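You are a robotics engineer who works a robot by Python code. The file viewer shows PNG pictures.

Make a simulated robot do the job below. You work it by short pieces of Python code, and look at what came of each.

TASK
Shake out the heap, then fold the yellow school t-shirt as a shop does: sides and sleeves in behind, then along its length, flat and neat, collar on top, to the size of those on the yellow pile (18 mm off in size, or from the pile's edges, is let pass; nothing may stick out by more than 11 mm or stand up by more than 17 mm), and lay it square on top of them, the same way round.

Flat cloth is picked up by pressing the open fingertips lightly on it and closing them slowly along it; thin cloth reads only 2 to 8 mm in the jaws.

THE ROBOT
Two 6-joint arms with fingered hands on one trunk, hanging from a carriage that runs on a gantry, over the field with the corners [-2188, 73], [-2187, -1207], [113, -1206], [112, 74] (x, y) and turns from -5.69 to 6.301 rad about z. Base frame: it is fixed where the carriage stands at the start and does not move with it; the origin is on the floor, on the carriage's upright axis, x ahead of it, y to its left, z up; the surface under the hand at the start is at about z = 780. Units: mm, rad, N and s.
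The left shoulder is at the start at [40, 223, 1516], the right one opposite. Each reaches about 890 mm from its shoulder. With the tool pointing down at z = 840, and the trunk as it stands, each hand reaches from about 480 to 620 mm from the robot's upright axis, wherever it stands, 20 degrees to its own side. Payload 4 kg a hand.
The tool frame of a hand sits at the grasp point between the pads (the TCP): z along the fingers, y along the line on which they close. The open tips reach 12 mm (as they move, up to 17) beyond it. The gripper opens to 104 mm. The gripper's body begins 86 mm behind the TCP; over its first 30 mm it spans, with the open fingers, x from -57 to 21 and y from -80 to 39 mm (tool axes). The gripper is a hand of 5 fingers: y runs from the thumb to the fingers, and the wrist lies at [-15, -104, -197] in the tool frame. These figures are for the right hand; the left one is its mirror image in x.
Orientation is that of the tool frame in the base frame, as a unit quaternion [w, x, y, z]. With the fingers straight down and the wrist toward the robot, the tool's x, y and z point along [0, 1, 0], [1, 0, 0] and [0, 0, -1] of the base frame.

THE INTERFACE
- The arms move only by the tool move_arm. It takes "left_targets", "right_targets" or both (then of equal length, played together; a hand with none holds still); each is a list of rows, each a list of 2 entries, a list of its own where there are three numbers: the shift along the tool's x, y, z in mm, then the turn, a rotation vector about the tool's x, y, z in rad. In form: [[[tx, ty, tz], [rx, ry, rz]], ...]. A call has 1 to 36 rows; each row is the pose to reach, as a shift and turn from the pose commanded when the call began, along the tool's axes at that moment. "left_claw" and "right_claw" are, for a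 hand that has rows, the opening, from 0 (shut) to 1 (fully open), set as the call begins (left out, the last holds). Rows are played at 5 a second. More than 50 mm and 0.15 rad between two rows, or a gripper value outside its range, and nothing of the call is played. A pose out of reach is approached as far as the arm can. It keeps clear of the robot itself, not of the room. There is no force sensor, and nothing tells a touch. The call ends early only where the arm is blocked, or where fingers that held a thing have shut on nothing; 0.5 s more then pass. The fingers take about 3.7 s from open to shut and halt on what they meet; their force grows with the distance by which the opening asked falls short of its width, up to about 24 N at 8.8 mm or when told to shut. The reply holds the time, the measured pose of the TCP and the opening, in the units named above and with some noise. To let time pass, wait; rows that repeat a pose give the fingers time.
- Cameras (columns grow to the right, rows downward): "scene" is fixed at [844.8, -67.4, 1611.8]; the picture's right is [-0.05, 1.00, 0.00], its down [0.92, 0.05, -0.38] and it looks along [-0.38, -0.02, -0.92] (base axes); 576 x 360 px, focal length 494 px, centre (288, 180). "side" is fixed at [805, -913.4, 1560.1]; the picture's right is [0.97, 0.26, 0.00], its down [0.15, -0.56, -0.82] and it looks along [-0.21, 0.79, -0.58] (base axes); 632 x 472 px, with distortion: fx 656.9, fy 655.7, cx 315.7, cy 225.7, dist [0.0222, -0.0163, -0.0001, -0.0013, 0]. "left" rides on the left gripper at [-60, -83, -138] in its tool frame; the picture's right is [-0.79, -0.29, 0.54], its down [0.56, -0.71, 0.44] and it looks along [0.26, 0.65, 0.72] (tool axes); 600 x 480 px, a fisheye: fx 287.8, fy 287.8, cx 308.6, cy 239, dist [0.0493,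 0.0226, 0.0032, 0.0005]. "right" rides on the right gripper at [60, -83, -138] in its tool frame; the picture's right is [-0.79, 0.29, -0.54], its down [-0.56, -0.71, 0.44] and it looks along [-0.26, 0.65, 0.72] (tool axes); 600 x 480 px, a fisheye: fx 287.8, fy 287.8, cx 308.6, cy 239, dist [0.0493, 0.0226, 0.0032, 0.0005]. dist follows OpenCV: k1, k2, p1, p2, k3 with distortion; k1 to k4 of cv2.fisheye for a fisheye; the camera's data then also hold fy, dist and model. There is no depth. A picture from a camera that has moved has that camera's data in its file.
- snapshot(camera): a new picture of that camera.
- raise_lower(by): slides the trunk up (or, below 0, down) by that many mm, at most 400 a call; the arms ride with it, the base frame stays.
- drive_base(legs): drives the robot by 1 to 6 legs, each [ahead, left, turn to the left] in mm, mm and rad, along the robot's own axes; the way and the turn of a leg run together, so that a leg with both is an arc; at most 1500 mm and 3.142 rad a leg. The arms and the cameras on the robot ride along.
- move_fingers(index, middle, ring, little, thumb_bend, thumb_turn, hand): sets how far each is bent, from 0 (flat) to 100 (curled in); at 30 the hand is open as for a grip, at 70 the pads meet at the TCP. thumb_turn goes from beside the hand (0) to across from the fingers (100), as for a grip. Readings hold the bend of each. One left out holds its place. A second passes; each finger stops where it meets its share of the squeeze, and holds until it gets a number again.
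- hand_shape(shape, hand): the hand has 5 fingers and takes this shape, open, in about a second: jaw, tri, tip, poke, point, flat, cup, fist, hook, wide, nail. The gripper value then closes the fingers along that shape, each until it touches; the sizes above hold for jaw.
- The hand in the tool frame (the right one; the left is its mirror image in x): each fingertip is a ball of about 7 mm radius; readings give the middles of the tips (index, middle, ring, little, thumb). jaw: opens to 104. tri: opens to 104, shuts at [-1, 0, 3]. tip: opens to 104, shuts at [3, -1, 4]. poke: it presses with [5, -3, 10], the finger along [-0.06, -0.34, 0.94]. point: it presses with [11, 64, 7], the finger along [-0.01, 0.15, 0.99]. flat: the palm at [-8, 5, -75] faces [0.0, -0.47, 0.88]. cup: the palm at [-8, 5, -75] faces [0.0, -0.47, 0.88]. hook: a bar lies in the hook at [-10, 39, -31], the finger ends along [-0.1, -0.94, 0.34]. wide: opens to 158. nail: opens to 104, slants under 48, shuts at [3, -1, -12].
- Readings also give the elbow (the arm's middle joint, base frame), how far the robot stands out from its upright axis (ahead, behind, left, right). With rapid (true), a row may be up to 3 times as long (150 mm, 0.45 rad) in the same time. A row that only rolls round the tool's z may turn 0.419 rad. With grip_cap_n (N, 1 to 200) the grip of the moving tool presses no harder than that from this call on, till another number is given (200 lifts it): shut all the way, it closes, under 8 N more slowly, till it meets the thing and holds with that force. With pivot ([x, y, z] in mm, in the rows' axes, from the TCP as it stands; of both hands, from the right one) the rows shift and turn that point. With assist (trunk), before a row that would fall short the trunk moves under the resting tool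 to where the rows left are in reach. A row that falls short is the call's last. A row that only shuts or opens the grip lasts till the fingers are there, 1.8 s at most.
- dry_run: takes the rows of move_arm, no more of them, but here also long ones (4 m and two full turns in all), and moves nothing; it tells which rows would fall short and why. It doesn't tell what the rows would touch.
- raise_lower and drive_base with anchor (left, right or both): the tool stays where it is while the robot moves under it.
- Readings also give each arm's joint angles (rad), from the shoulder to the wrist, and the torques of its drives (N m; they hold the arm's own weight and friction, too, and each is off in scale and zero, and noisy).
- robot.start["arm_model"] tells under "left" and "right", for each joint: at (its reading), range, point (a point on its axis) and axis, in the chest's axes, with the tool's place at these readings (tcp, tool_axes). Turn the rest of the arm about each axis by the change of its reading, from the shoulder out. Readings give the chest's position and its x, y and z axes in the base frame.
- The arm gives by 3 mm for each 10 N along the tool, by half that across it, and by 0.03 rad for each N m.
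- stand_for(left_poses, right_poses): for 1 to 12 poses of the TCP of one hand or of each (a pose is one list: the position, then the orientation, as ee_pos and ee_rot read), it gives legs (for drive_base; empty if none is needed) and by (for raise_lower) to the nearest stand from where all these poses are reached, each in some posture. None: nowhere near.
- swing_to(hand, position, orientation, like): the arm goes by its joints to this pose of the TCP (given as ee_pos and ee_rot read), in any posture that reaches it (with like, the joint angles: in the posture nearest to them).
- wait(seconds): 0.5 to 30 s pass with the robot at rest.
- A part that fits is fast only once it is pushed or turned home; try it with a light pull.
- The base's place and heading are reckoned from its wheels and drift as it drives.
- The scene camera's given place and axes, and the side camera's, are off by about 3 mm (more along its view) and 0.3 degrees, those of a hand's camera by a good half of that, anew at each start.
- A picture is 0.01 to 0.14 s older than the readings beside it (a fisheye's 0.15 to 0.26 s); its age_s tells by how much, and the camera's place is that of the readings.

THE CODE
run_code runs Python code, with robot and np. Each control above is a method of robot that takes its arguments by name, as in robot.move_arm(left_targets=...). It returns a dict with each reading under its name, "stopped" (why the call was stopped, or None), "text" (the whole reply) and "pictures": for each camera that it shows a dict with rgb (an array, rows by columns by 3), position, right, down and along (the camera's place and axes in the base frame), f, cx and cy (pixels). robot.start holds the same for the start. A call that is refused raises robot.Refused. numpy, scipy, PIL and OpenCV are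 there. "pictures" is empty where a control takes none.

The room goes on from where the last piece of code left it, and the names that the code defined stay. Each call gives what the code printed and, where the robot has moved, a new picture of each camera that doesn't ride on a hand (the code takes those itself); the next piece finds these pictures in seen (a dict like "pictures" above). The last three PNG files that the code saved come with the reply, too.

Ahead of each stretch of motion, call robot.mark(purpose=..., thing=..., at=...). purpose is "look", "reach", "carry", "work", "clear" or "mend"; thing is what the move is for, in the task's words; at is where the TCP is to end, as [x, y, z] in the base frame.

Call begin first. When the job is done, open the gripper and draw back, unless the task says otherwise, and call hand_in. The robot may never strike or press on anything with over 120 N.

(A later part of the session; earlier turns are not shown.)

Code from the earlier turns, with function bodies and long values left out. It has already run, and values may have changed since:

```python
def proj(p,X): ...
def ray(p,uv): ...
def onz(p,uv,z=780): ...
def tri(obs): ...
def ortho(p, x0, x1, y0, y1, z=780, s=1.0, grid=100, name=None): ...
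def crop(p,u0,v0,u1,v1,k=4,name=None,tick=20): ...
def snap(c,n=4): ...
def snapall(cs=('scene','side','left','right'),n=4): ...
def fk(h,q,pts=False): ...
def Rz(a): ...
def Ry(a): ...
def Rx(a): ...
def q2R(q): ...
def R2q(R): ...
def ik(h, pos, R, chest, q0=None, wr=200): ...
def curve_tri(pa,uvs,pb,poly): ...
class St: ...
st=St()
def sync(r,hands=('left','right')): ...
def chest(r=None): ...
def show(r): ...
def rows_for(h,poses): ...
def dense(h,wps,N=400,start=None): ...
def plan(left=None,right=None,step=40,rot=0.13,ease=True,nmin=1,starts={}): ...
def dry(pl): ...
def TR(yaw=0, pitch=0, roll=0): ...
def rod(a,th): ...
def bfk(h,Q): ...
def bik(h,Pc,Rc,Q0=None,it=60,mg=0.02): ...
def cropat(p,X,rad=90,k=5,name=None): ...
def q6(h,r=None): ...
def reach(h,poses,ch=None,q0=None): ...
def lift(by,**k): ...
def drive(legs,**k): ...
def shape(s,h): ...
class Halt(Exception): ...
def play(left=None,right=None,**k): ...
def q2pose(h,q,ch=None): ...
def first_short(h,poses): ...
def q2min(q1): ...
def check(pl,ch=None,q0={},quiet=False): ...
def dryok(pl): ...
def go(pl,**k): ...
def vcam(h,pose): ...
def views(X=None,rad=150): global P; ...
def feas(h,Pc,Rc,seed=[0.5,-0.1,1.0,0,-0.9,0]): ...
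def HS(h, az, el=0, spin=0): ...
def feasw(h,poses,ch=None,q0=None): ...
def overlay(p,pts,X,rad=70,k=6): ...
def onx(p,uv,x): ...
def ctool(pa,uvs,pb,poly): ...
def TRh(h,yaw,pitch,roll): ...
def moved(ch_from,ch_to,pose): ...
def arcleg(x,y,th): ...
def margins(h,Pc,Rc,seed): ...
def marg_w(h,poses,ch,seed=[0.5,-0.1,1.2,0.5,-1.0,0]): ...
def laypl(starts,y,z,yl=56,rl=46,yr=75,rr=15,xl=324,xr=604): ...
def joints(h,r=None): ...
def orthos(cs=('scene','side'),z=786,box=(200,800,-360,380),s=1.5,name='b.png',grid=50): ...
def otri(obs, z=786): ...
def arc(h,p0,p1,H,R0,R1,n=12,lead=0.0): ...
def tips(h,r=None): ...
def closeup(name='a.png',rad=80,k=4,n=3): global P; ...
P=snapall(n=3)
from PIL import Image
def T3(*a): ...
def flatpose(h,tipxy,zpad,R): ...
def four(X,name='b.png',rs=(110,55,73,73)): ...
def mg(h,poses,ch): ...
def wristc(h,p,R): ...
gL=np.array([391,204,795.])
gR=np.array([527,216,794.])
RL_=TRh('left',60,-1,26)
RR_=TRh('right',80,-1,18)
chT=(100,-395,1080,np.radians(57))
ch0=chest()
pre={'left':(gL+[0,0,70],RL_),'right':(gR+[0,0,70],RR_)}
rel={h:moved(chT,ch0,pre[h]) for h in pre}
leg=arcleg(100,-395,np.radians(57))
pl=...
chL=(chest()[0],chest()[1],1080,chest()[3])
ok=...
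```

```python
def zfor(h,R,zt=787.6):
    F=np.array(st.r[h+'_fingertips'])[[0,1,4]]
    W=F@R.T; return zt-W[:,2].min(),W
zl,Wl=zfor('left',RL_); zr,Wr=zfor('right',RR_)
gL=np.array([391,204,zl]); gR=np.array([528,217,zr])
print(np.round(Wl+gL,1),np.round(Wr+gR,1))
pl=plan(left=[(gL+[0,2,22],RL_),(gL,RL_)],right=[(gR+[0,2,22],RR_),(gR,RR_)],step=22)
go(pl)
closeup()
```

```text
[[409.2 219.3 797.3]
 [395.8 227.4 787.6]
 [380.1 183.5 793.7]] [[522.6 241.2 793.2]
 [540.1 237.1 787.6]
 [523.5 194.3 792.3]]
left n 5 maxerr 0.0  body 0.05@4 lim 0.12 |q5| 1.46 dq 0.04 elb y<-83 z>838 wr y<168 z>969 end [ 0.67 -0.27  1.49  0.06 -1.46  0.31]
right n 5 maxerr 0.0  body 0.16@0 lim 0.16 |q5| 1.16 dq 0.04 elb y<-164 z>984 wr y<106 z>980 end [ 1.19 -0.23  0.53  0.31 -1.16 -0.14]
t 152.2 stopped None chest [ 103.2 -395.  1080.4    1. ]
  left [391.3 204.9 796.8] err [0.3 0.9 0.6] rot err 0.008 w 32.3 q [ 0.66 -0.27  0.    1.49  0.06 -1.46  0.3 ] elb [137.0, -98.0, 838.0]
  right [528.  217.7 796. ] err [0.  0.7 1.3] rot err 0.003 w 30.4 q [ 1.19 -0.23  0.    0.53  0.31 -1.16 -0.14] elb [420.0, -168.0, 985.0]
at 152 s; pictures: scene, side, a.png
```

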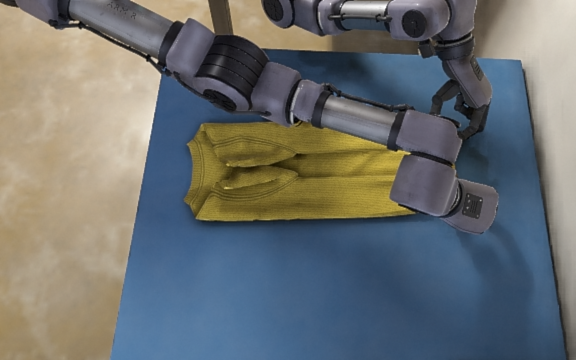

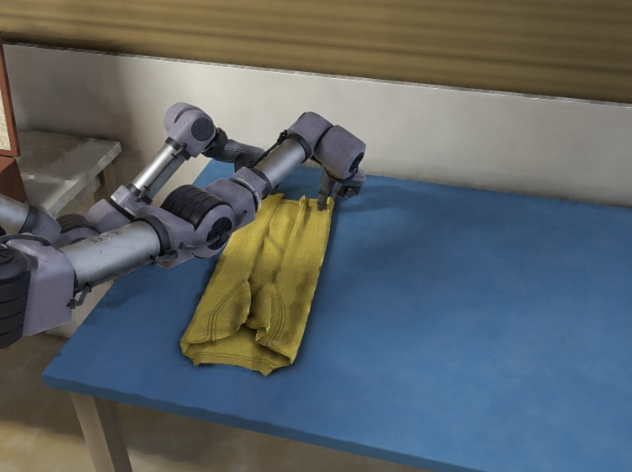

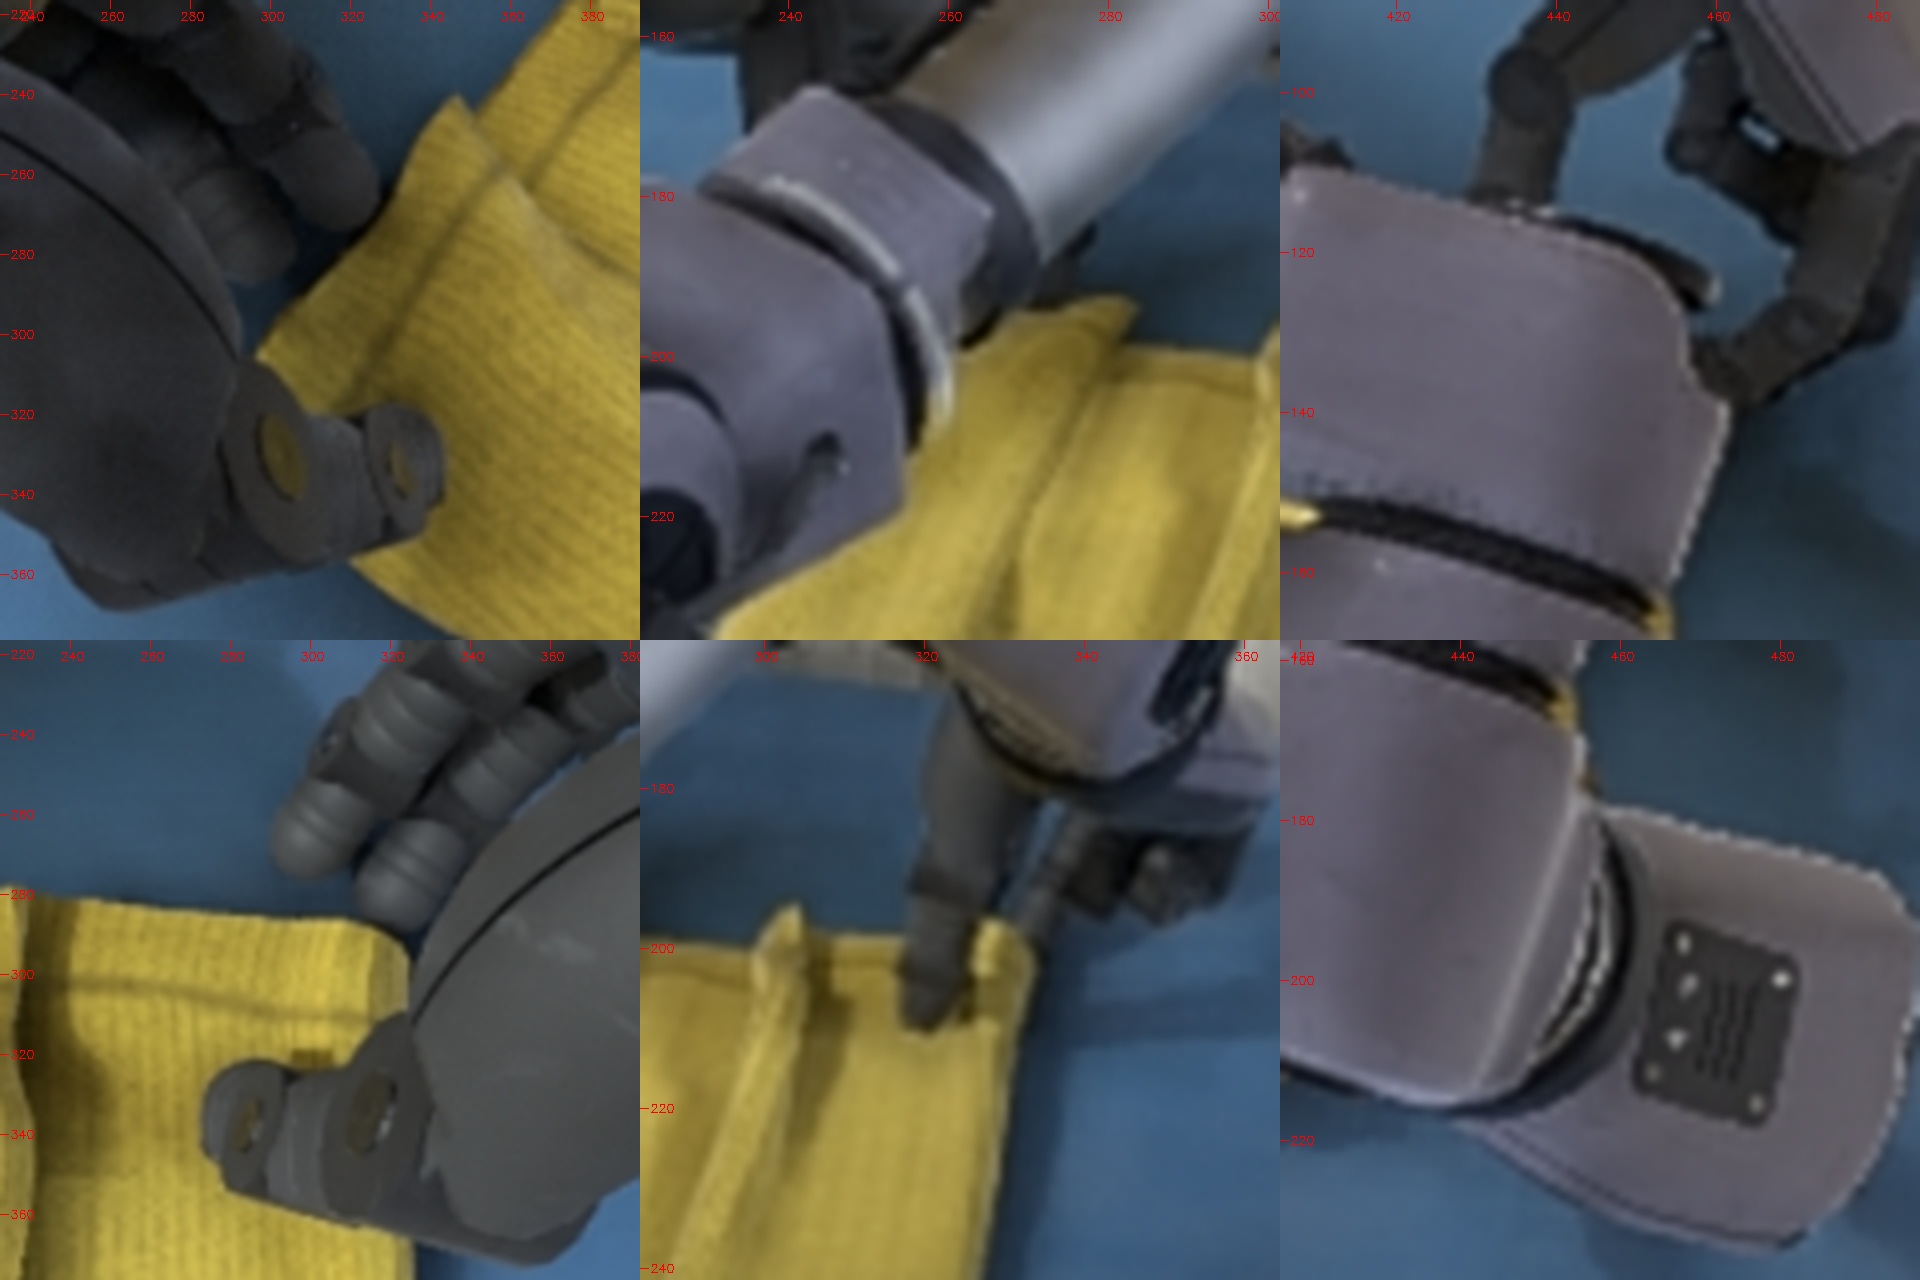

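```python
pl={'left':[(gL+[0,0,-0.1*i],RL_) for i in range(7)],'right':[(gR+[0,0,-0.05*i],RR_) for i in range(7)]}
go(pl,lc=0,rc=0)
robot.mark(purpose='work',thing='yellow school t-shirt (fold along its length)',at=[430,-236,820])
pl=plan(left=[(gL+[0,-8,45],RL_)],right=[(gR+[0,-8,45],RR_)],step=15)
go(pl)
views(); closeup('b.png')
```

```text
left n 7 maxerr 0.0  body 0.05@6 lim 0.13 |q5| 1.46 dq 0.01 elb y<-98 z>838 wr y<166 z>968 end [ 0.66 -0.27  1.49  0.06 -1.46  0.31]
right n 7 maxerr 0.0  body 0.17@0 lim 0.17 |q5| 1.16 dq 0.01 elb y<-168 z>983 wr y<104 z>979 end [ 1.19 -0.23  0.54  0.31 -1.16 -0.14]
t 156.1 stopped None chest [ 103.2 -395.  1080.3    1. ]
  left [391.2 205.1 797.7] err [0.2 1.1 2.1] rot err 0.009 w 0.0 q [ 0.66 -0.27  0.    1.49  0.06 -1.46  0.3 ] elb [137.0, -98.0, 838.0]
  right [528.5 217.8 795.5] err [0.5 0.8 1.1] rot err 0.004 w 0.0 q [ 1.2  -0.23  0.    0.52  0.31 -1.16 -0.14] elb [420.0, -168.0, 987.0]
left n 5 maxerr 0.0  body 0.04@4 lim 0.11 |q5| 1.48 dq 0.03 elb y<-94 z>839 wr y<165 z>974 end [ 0.72 -0.29  1.56  0.03 -1.58  0.33]
right n 5 maxerr 0.0  body 0.16@4 lim 0.17 |q5| 1.19 dq 0.06 elb y<-169 z>975 wr y<103 z>985 end [ 1.16 -0.24  0.73  0.29 -1.32 -0.09]
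t 157.7 stopped None chest [ 103.  -395.4 1080.2    1. ]
  left [390.8 195.6 840. ] err [-0.2 -0.4 -1.2] rot err 0.005 w 0.0 q [ 0.71 -0.29  0.    1.56  0.04 -1.57  0.33] elb [150.0, -95.0, 851.0]
  right [527.7 208.8 839. ] err [-0.3 -0.2 -0.7] rot err 0.005 w 0.0 q [ 1.17 -0.24  0.    0.72  0.28 -1.32 -0.09] elb [417.0, -170.0, 976.0]
at 158 s; pictures: scene, side, a.png, b.png
```

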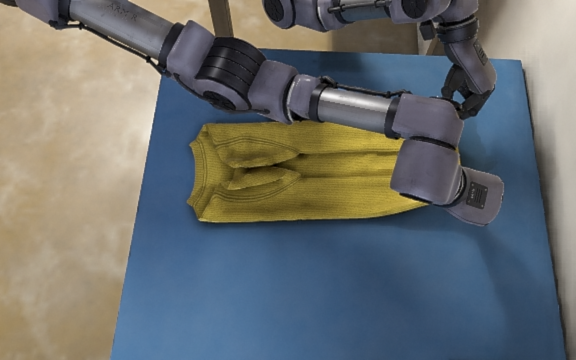

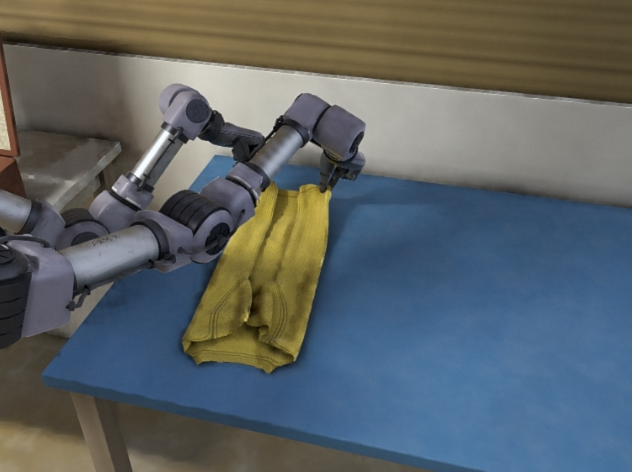

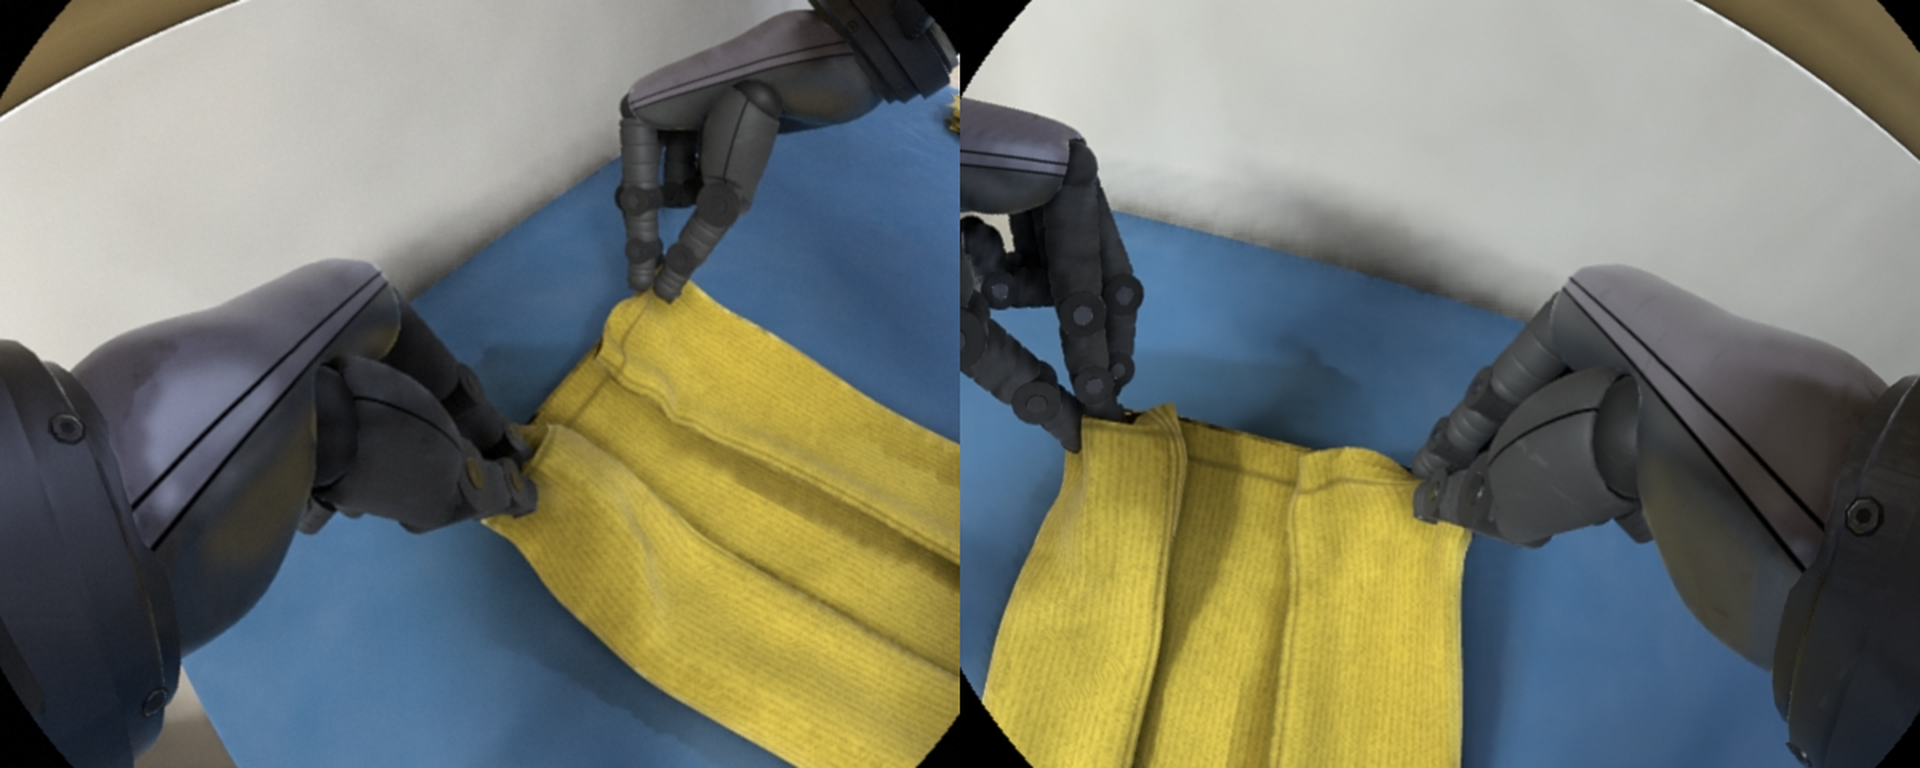

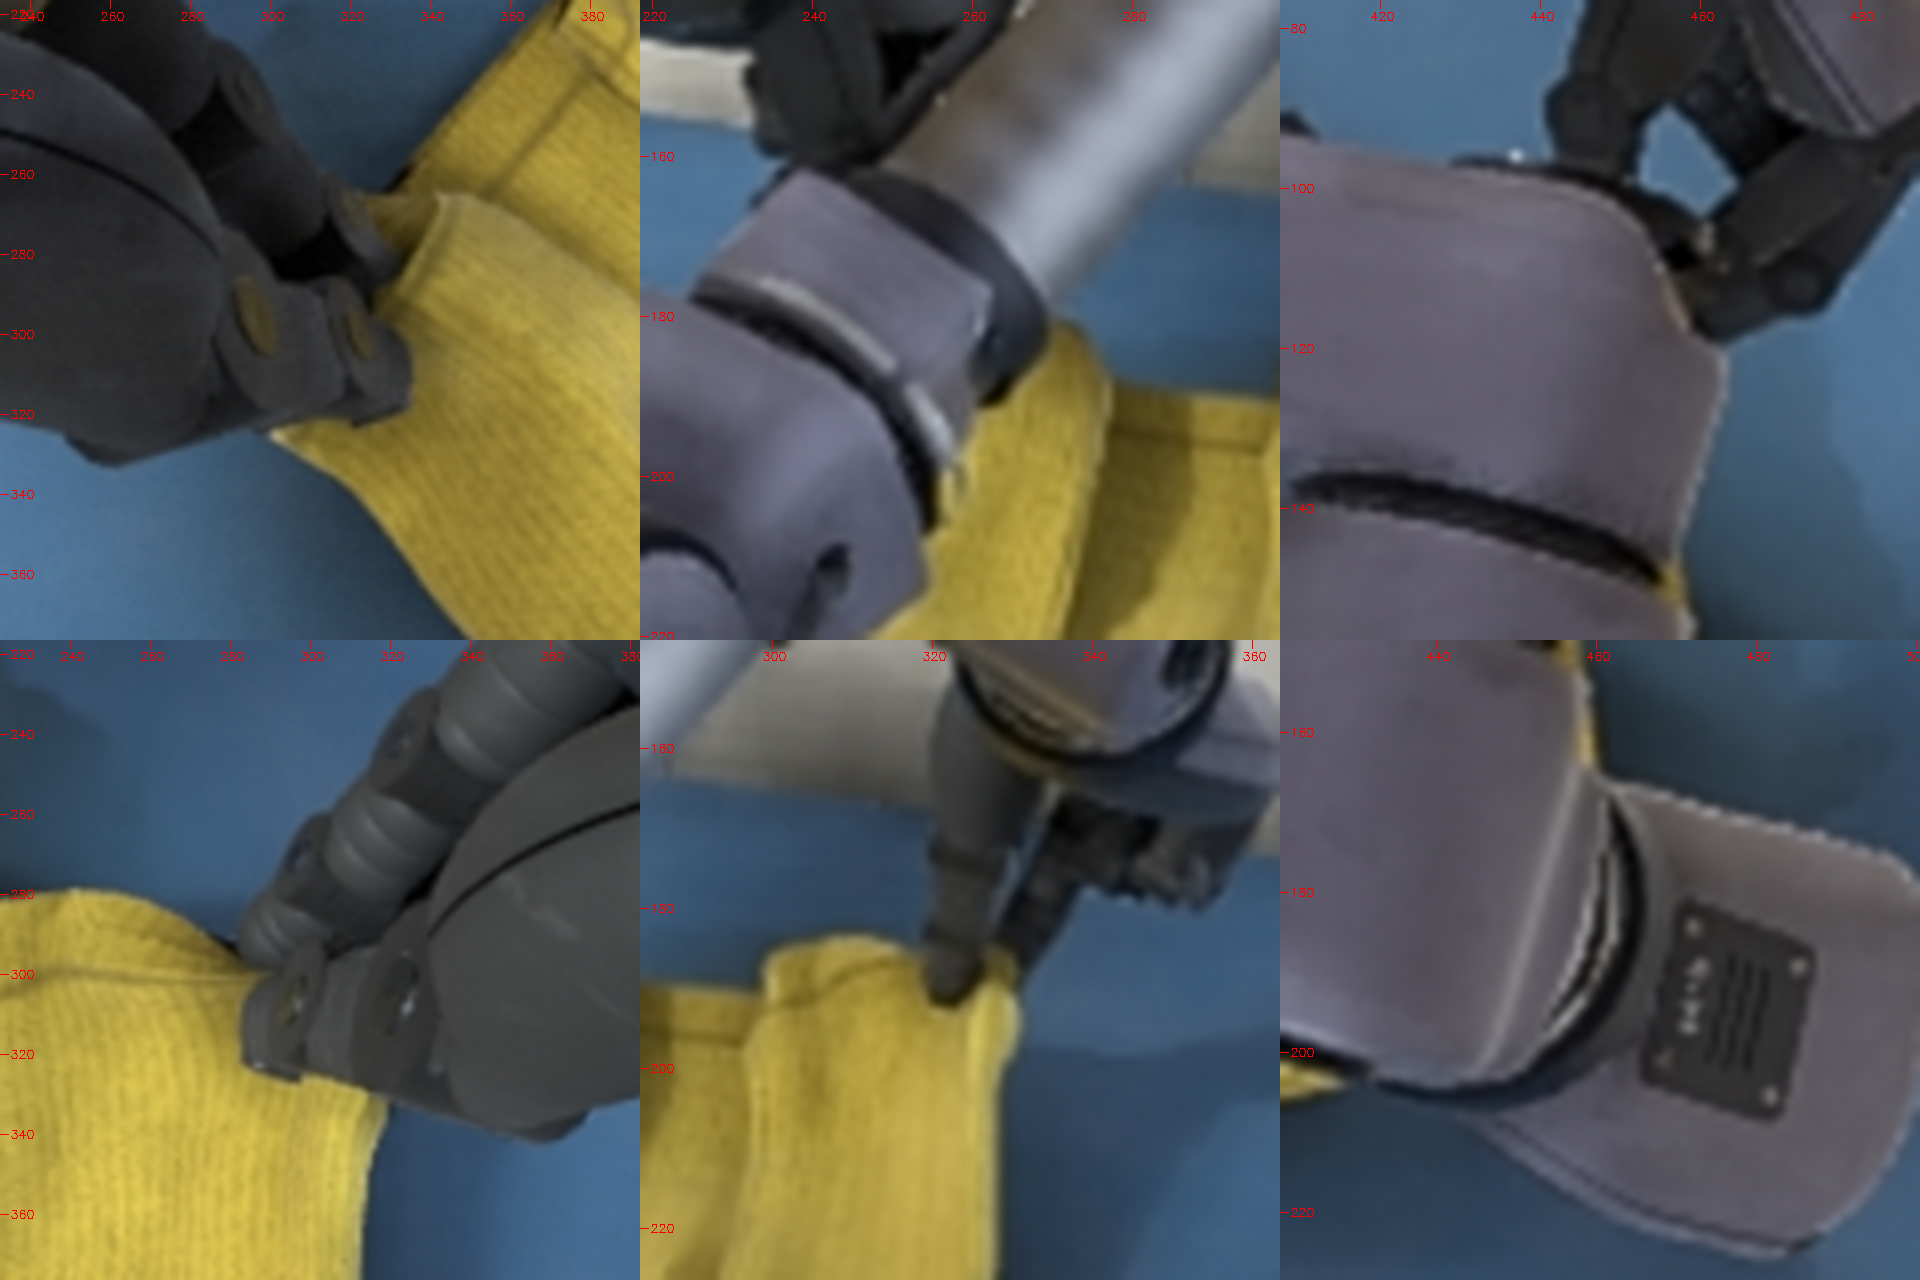

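```python
P21=P
A=[]
for z in (795,810,825):
    A.append(np.hstack([np.asarray(ortho(P[c],350,570,150,260,z=z,s=2.9,grid=50)) for c in ('left','right','side')]))
Image.fromarray(np.vstack(A)).save('a.png')
B=[np.asarray(Image.fromarray(np.asarray(cropat(P[c],np.array(X),r,8))).resize((900,900))) for c,X,r in (('left',[520,212,825.],55),('right',[400,200,825.],55))]
Image.fromarray(np.hstack(B)).save('b.png')
```

```text
at 158 s; pictures: a.png, b.png
```

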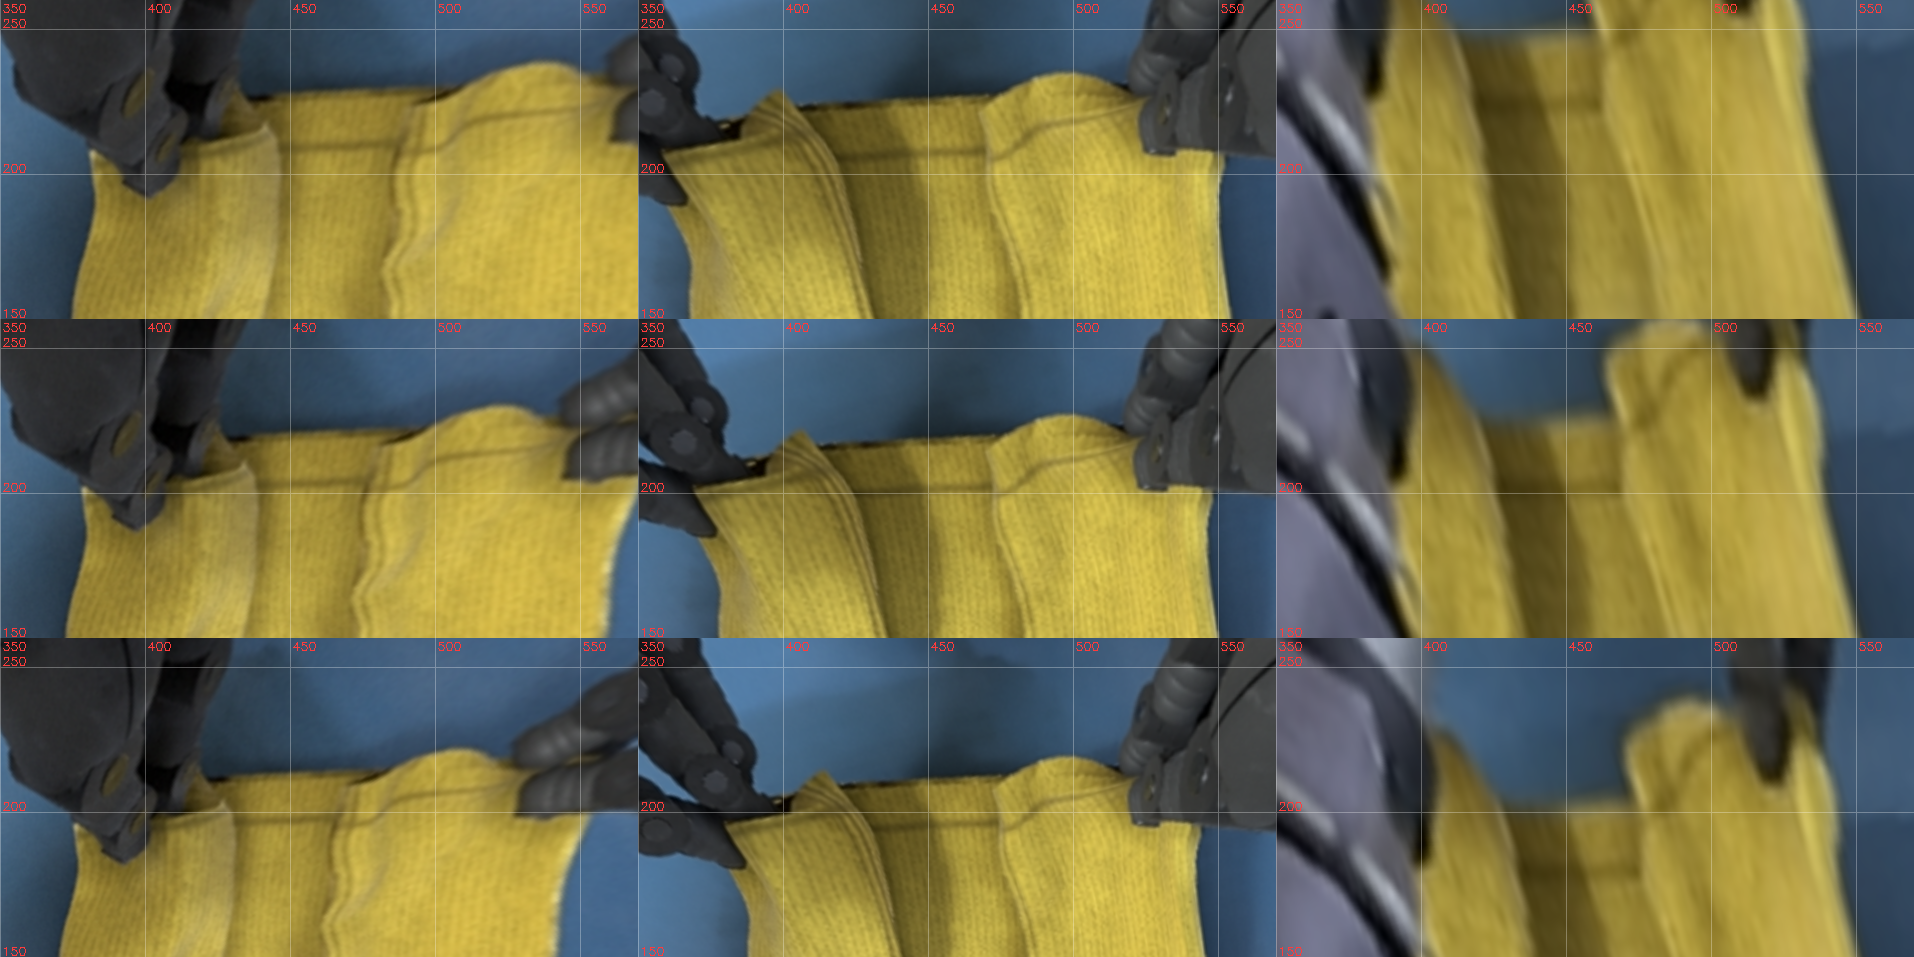

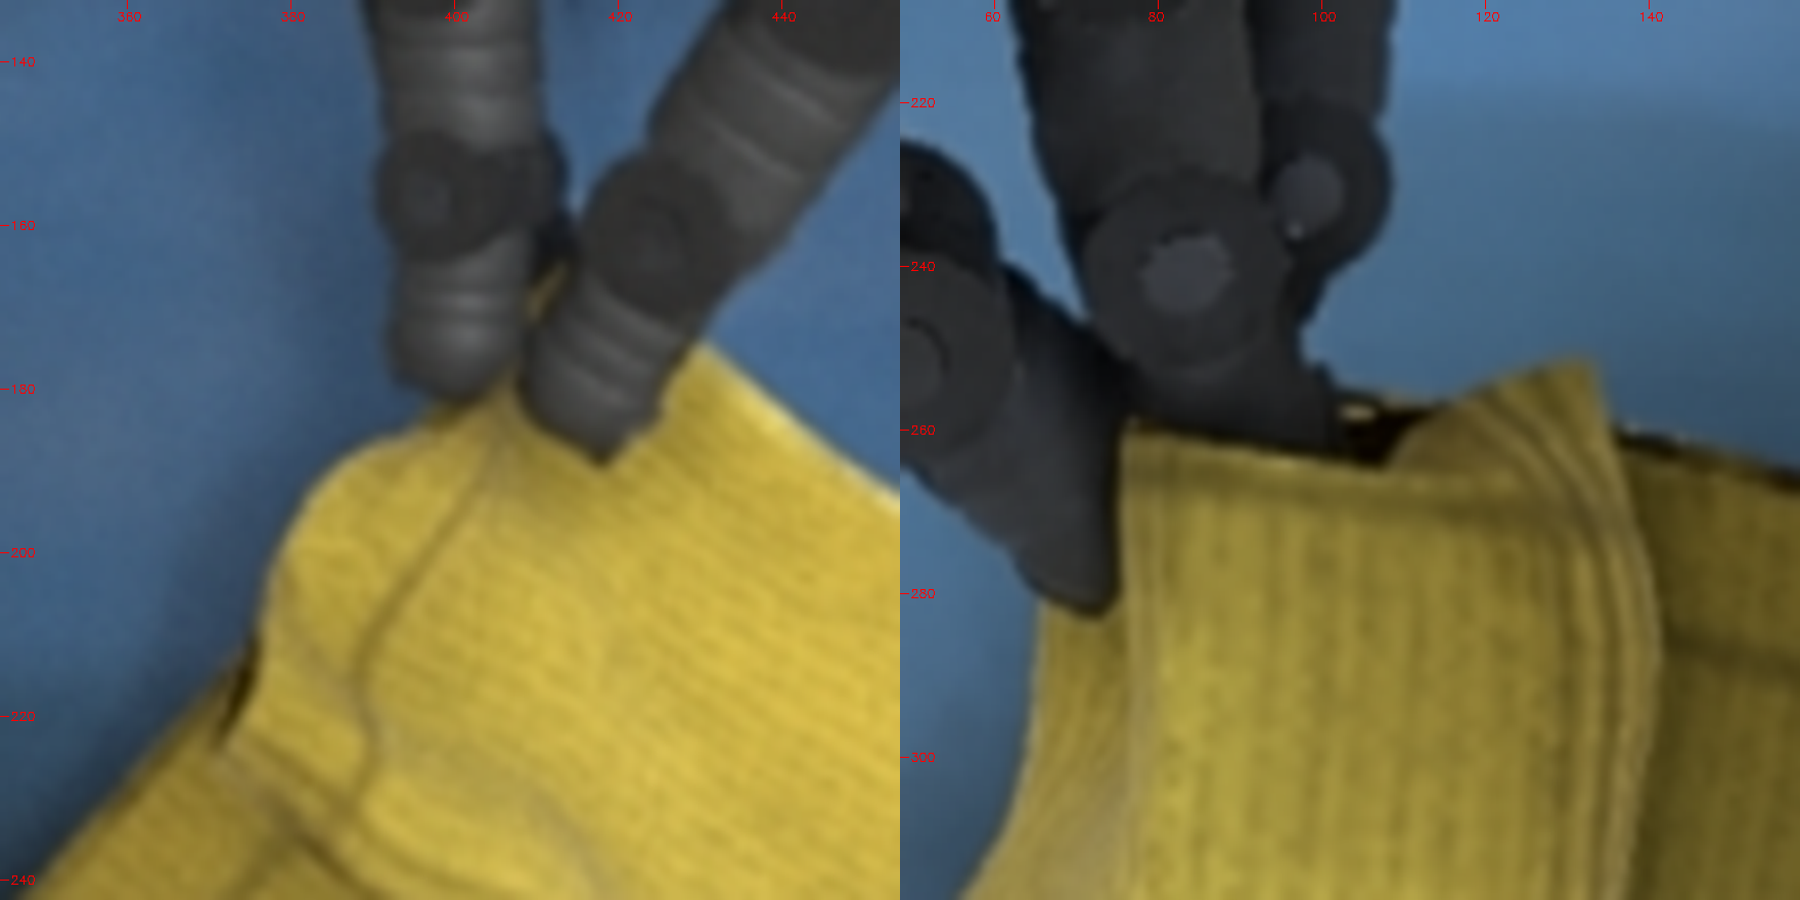

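```python
RL2=TRh('left',60,-1,30); RR2=TRh('right',84,-3,18)
pl=plan(left=[(np.array([384,180,910.]),RL2)],right=[(np.array([535,190,909.]),RR2)],step=22)
go(pl)
ch=chest()
for y1 in (-770,-780,-790):
    c1=(111,y1,ch[2],np.radians(55.0))
    print(y1,[np.round(moved(ch,c1,(st.cmd[h][0],st.cmd[h][1]))[0]) for h in ('left','right')])
views(); orthos(('scene','side'),790,(300,720,-340,300),1.5)
```

```text
left n 5 maxerr 0.0  body 0.04@0 lim 0.10 |q5| 1.60 dq 0.04 elb y<-81 z>854 wr y<157 z>1021 end [ 0.79 -0.3   1.67  0.09 -1.74  0.41]
right n 5 maxerr 0.0  body 0.17@0 lim 0.17 |q5| 1.35 dq 0.05 elb y<-166 z>979 wr y<95 z>1034 end [ 1.26 -0.21  0.78  0.34 -1.52 -0.1 ]
t 159.2 stopped None chest [ 103.  -395.5 1080.2    1. ]
  left [383.6 180.  909.6] err [-0.4  0.  -0.4] rot err 0.009 w 0.0 q [ 0.79 -0.3   0.    1.67  0.08 -1.74  0.4 ] elb [160.0, -81.0, 870.0]
  right [534.8 189.8 909. ] err [-0.2 -0.2  0. ] rot err 0.007 w 0.0 q [ 1.25 -0.21  0.    0.79  0.34 -1.52 -0.09] elb [430.0, -167.0, 1003.0]
-770 [array([ 415., -206.,  910.]), array([ 566., -202.,  909.])]
-780 [array([ 415., -216.,  910.]), array([ 566., -212.,  909.])]
-790 [array([ 415., -226.,  910.]), array([ 566., -222.,  909.])]
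at 159 s; pictures: scene, side, a.png, b.png
```

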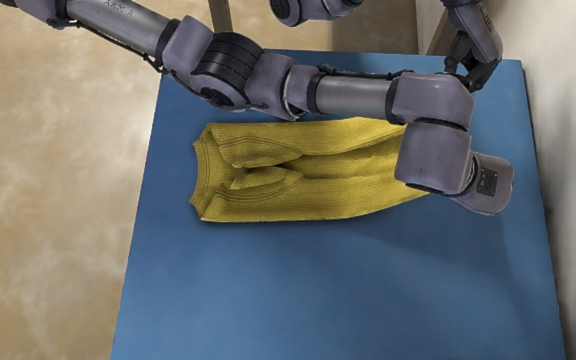

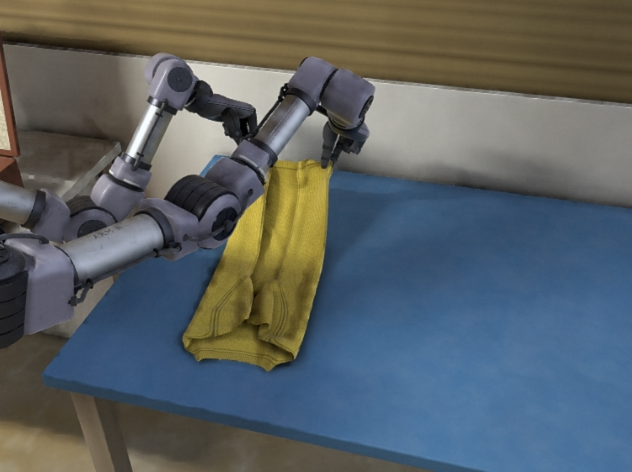

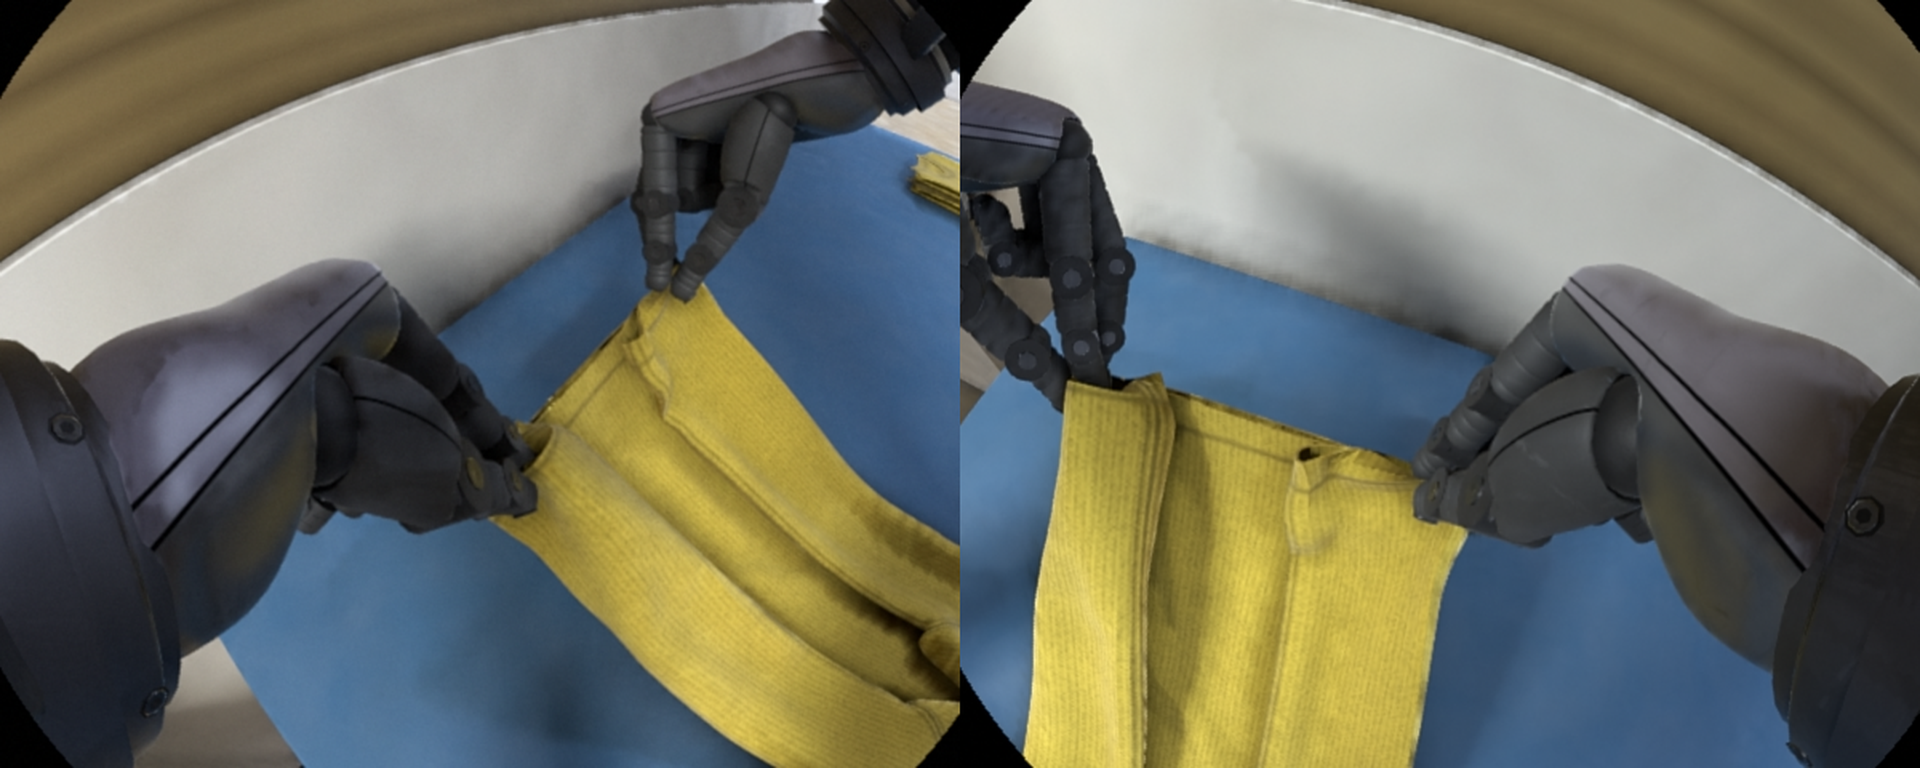

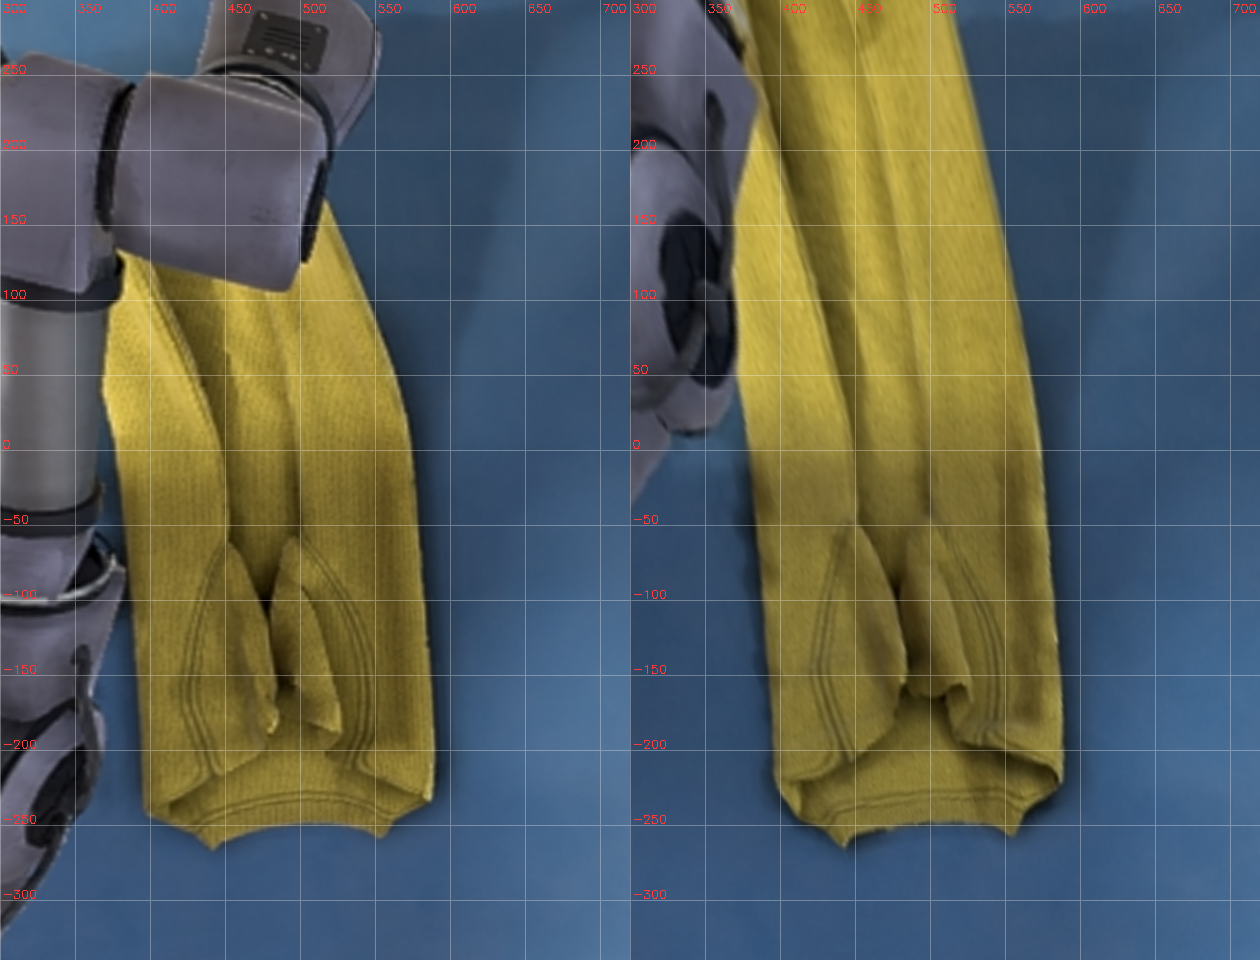

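```python
drive([arcleg(110,-772,np.radians(54.8))])
views(); orthos(('scene','side','left','right'),800,(330,650,-320,60),1.5)
```

```text
t 162.7 stopped None chest [ 110.6   -770.5   1080.3      0.957]
  left [ 415.8 -207.6  909.2] err [0. 0. 0.] rot err 0.000 w 0.0 q [ 0.78 -0.29  0.    1.68  0.09 -1.74  0.41] elb [179.0, -459.0, 869.0]
  right [ 567.5 -204.1  908.6] err [0. 0. 0.] rot err 0.000 w 0.0 q [ 1.25 -0.21  0.    0.79  0.34 -1.52 -0.1 ] elb [447.0, -556.0, 1003.0]
at 163 s; pictures: scene, side, a.png, b.png
```

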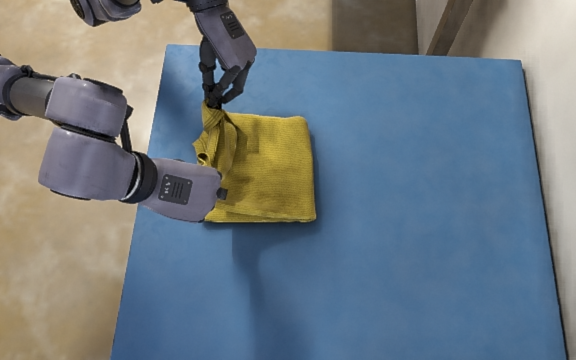

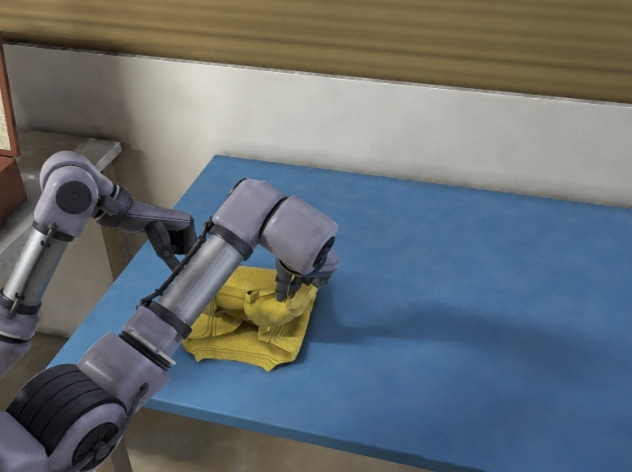

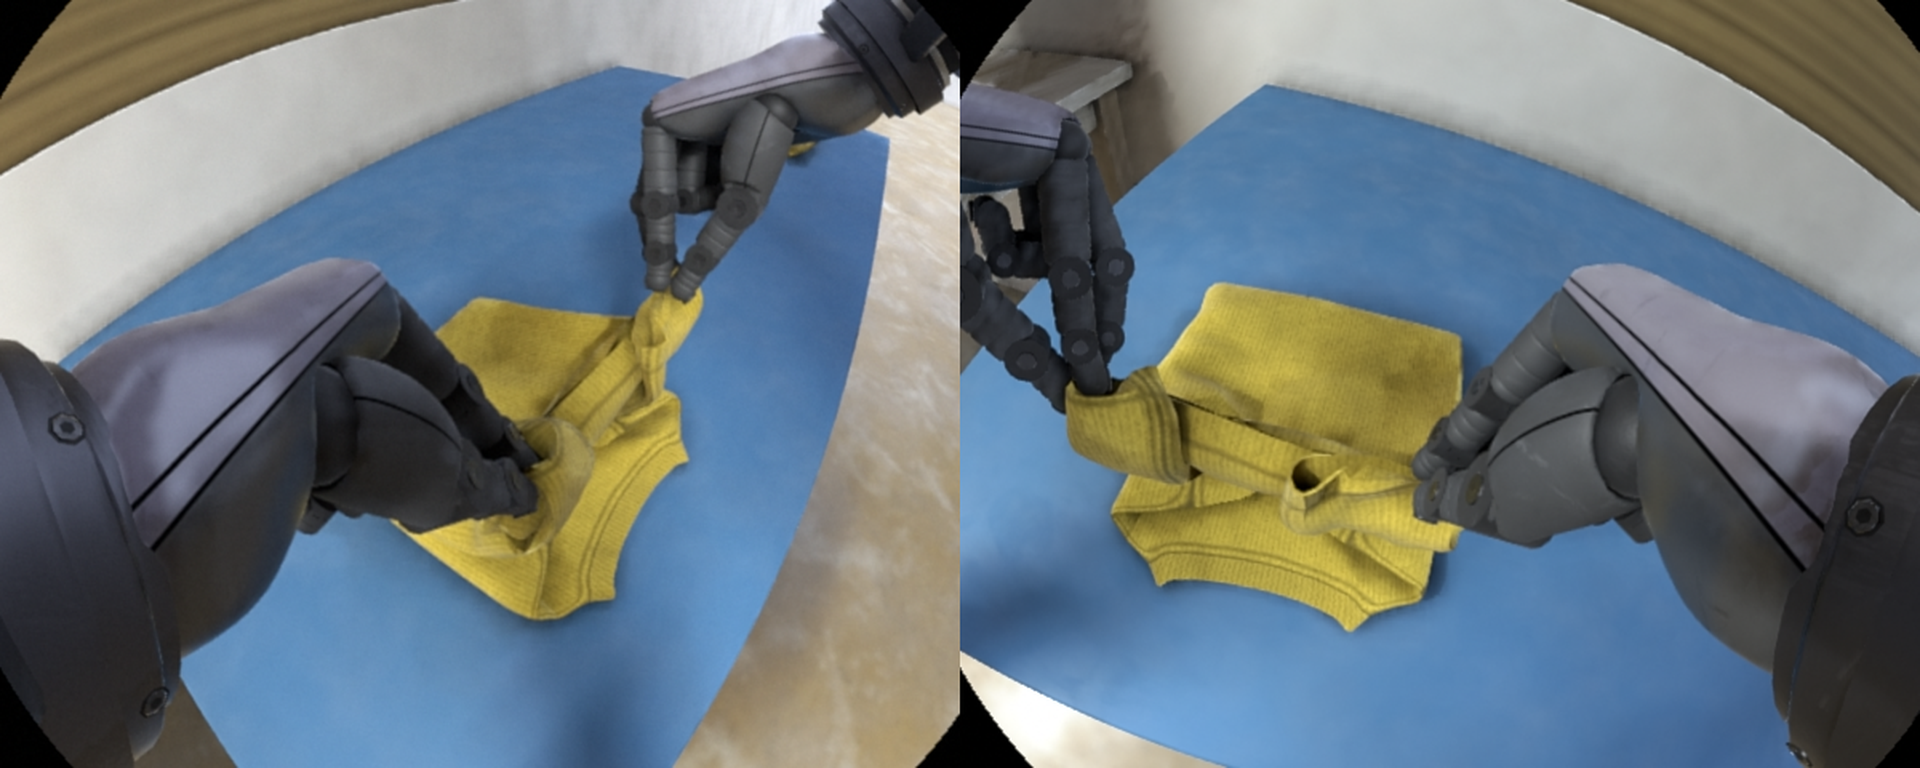

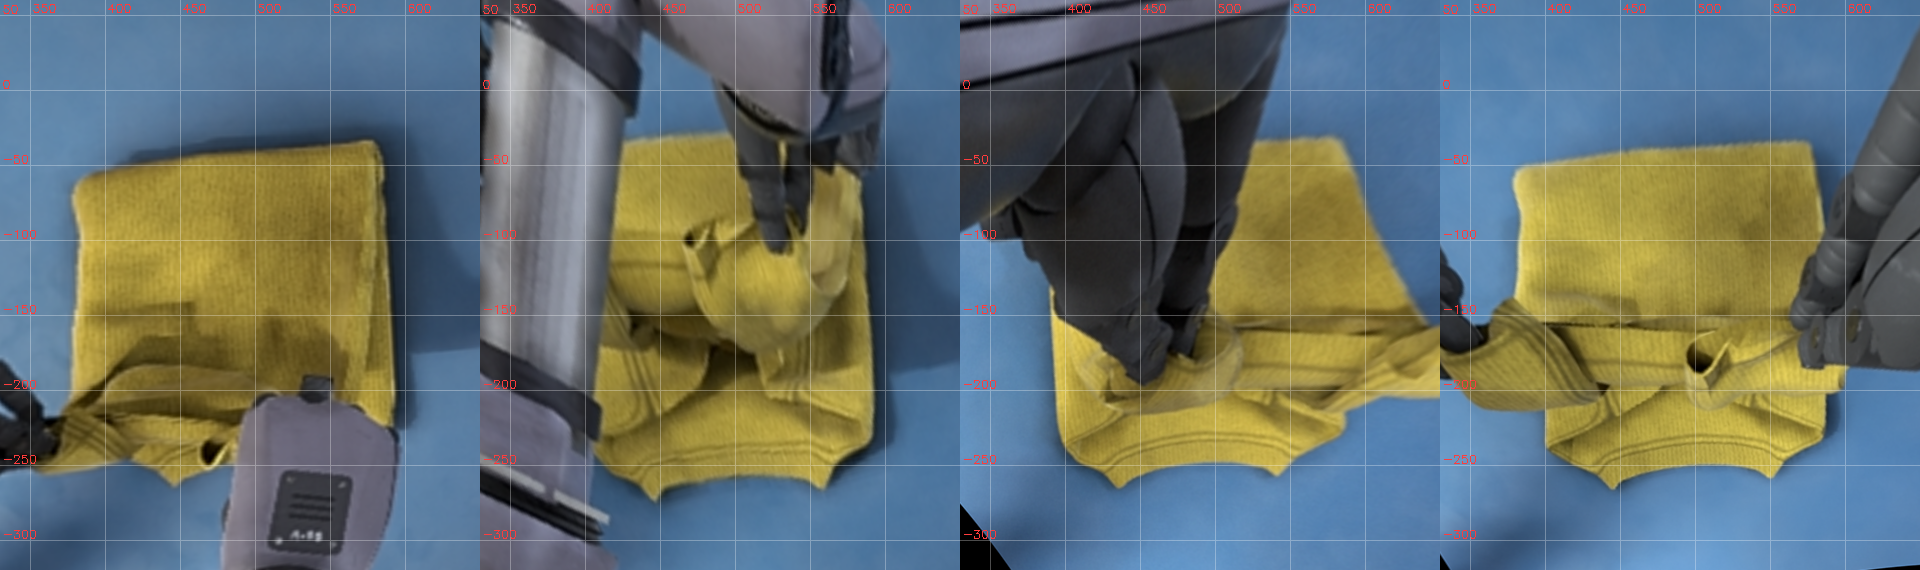

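```python
P22=P
A=[]
for z in (850,875):
    A.append(np.hstack([np.asarray(ortho(P[c],370,610,-290,-110,z=z,s=2,grid=50)) for c in ('scene','side','left','right')]))
Image.fromarray(np.vstack(A)).save('a.png')
four([490,-170,850],'b.png',rs=(146,146,73,73))
```

```text
at 163 s; pictures: a.png, b.png
```

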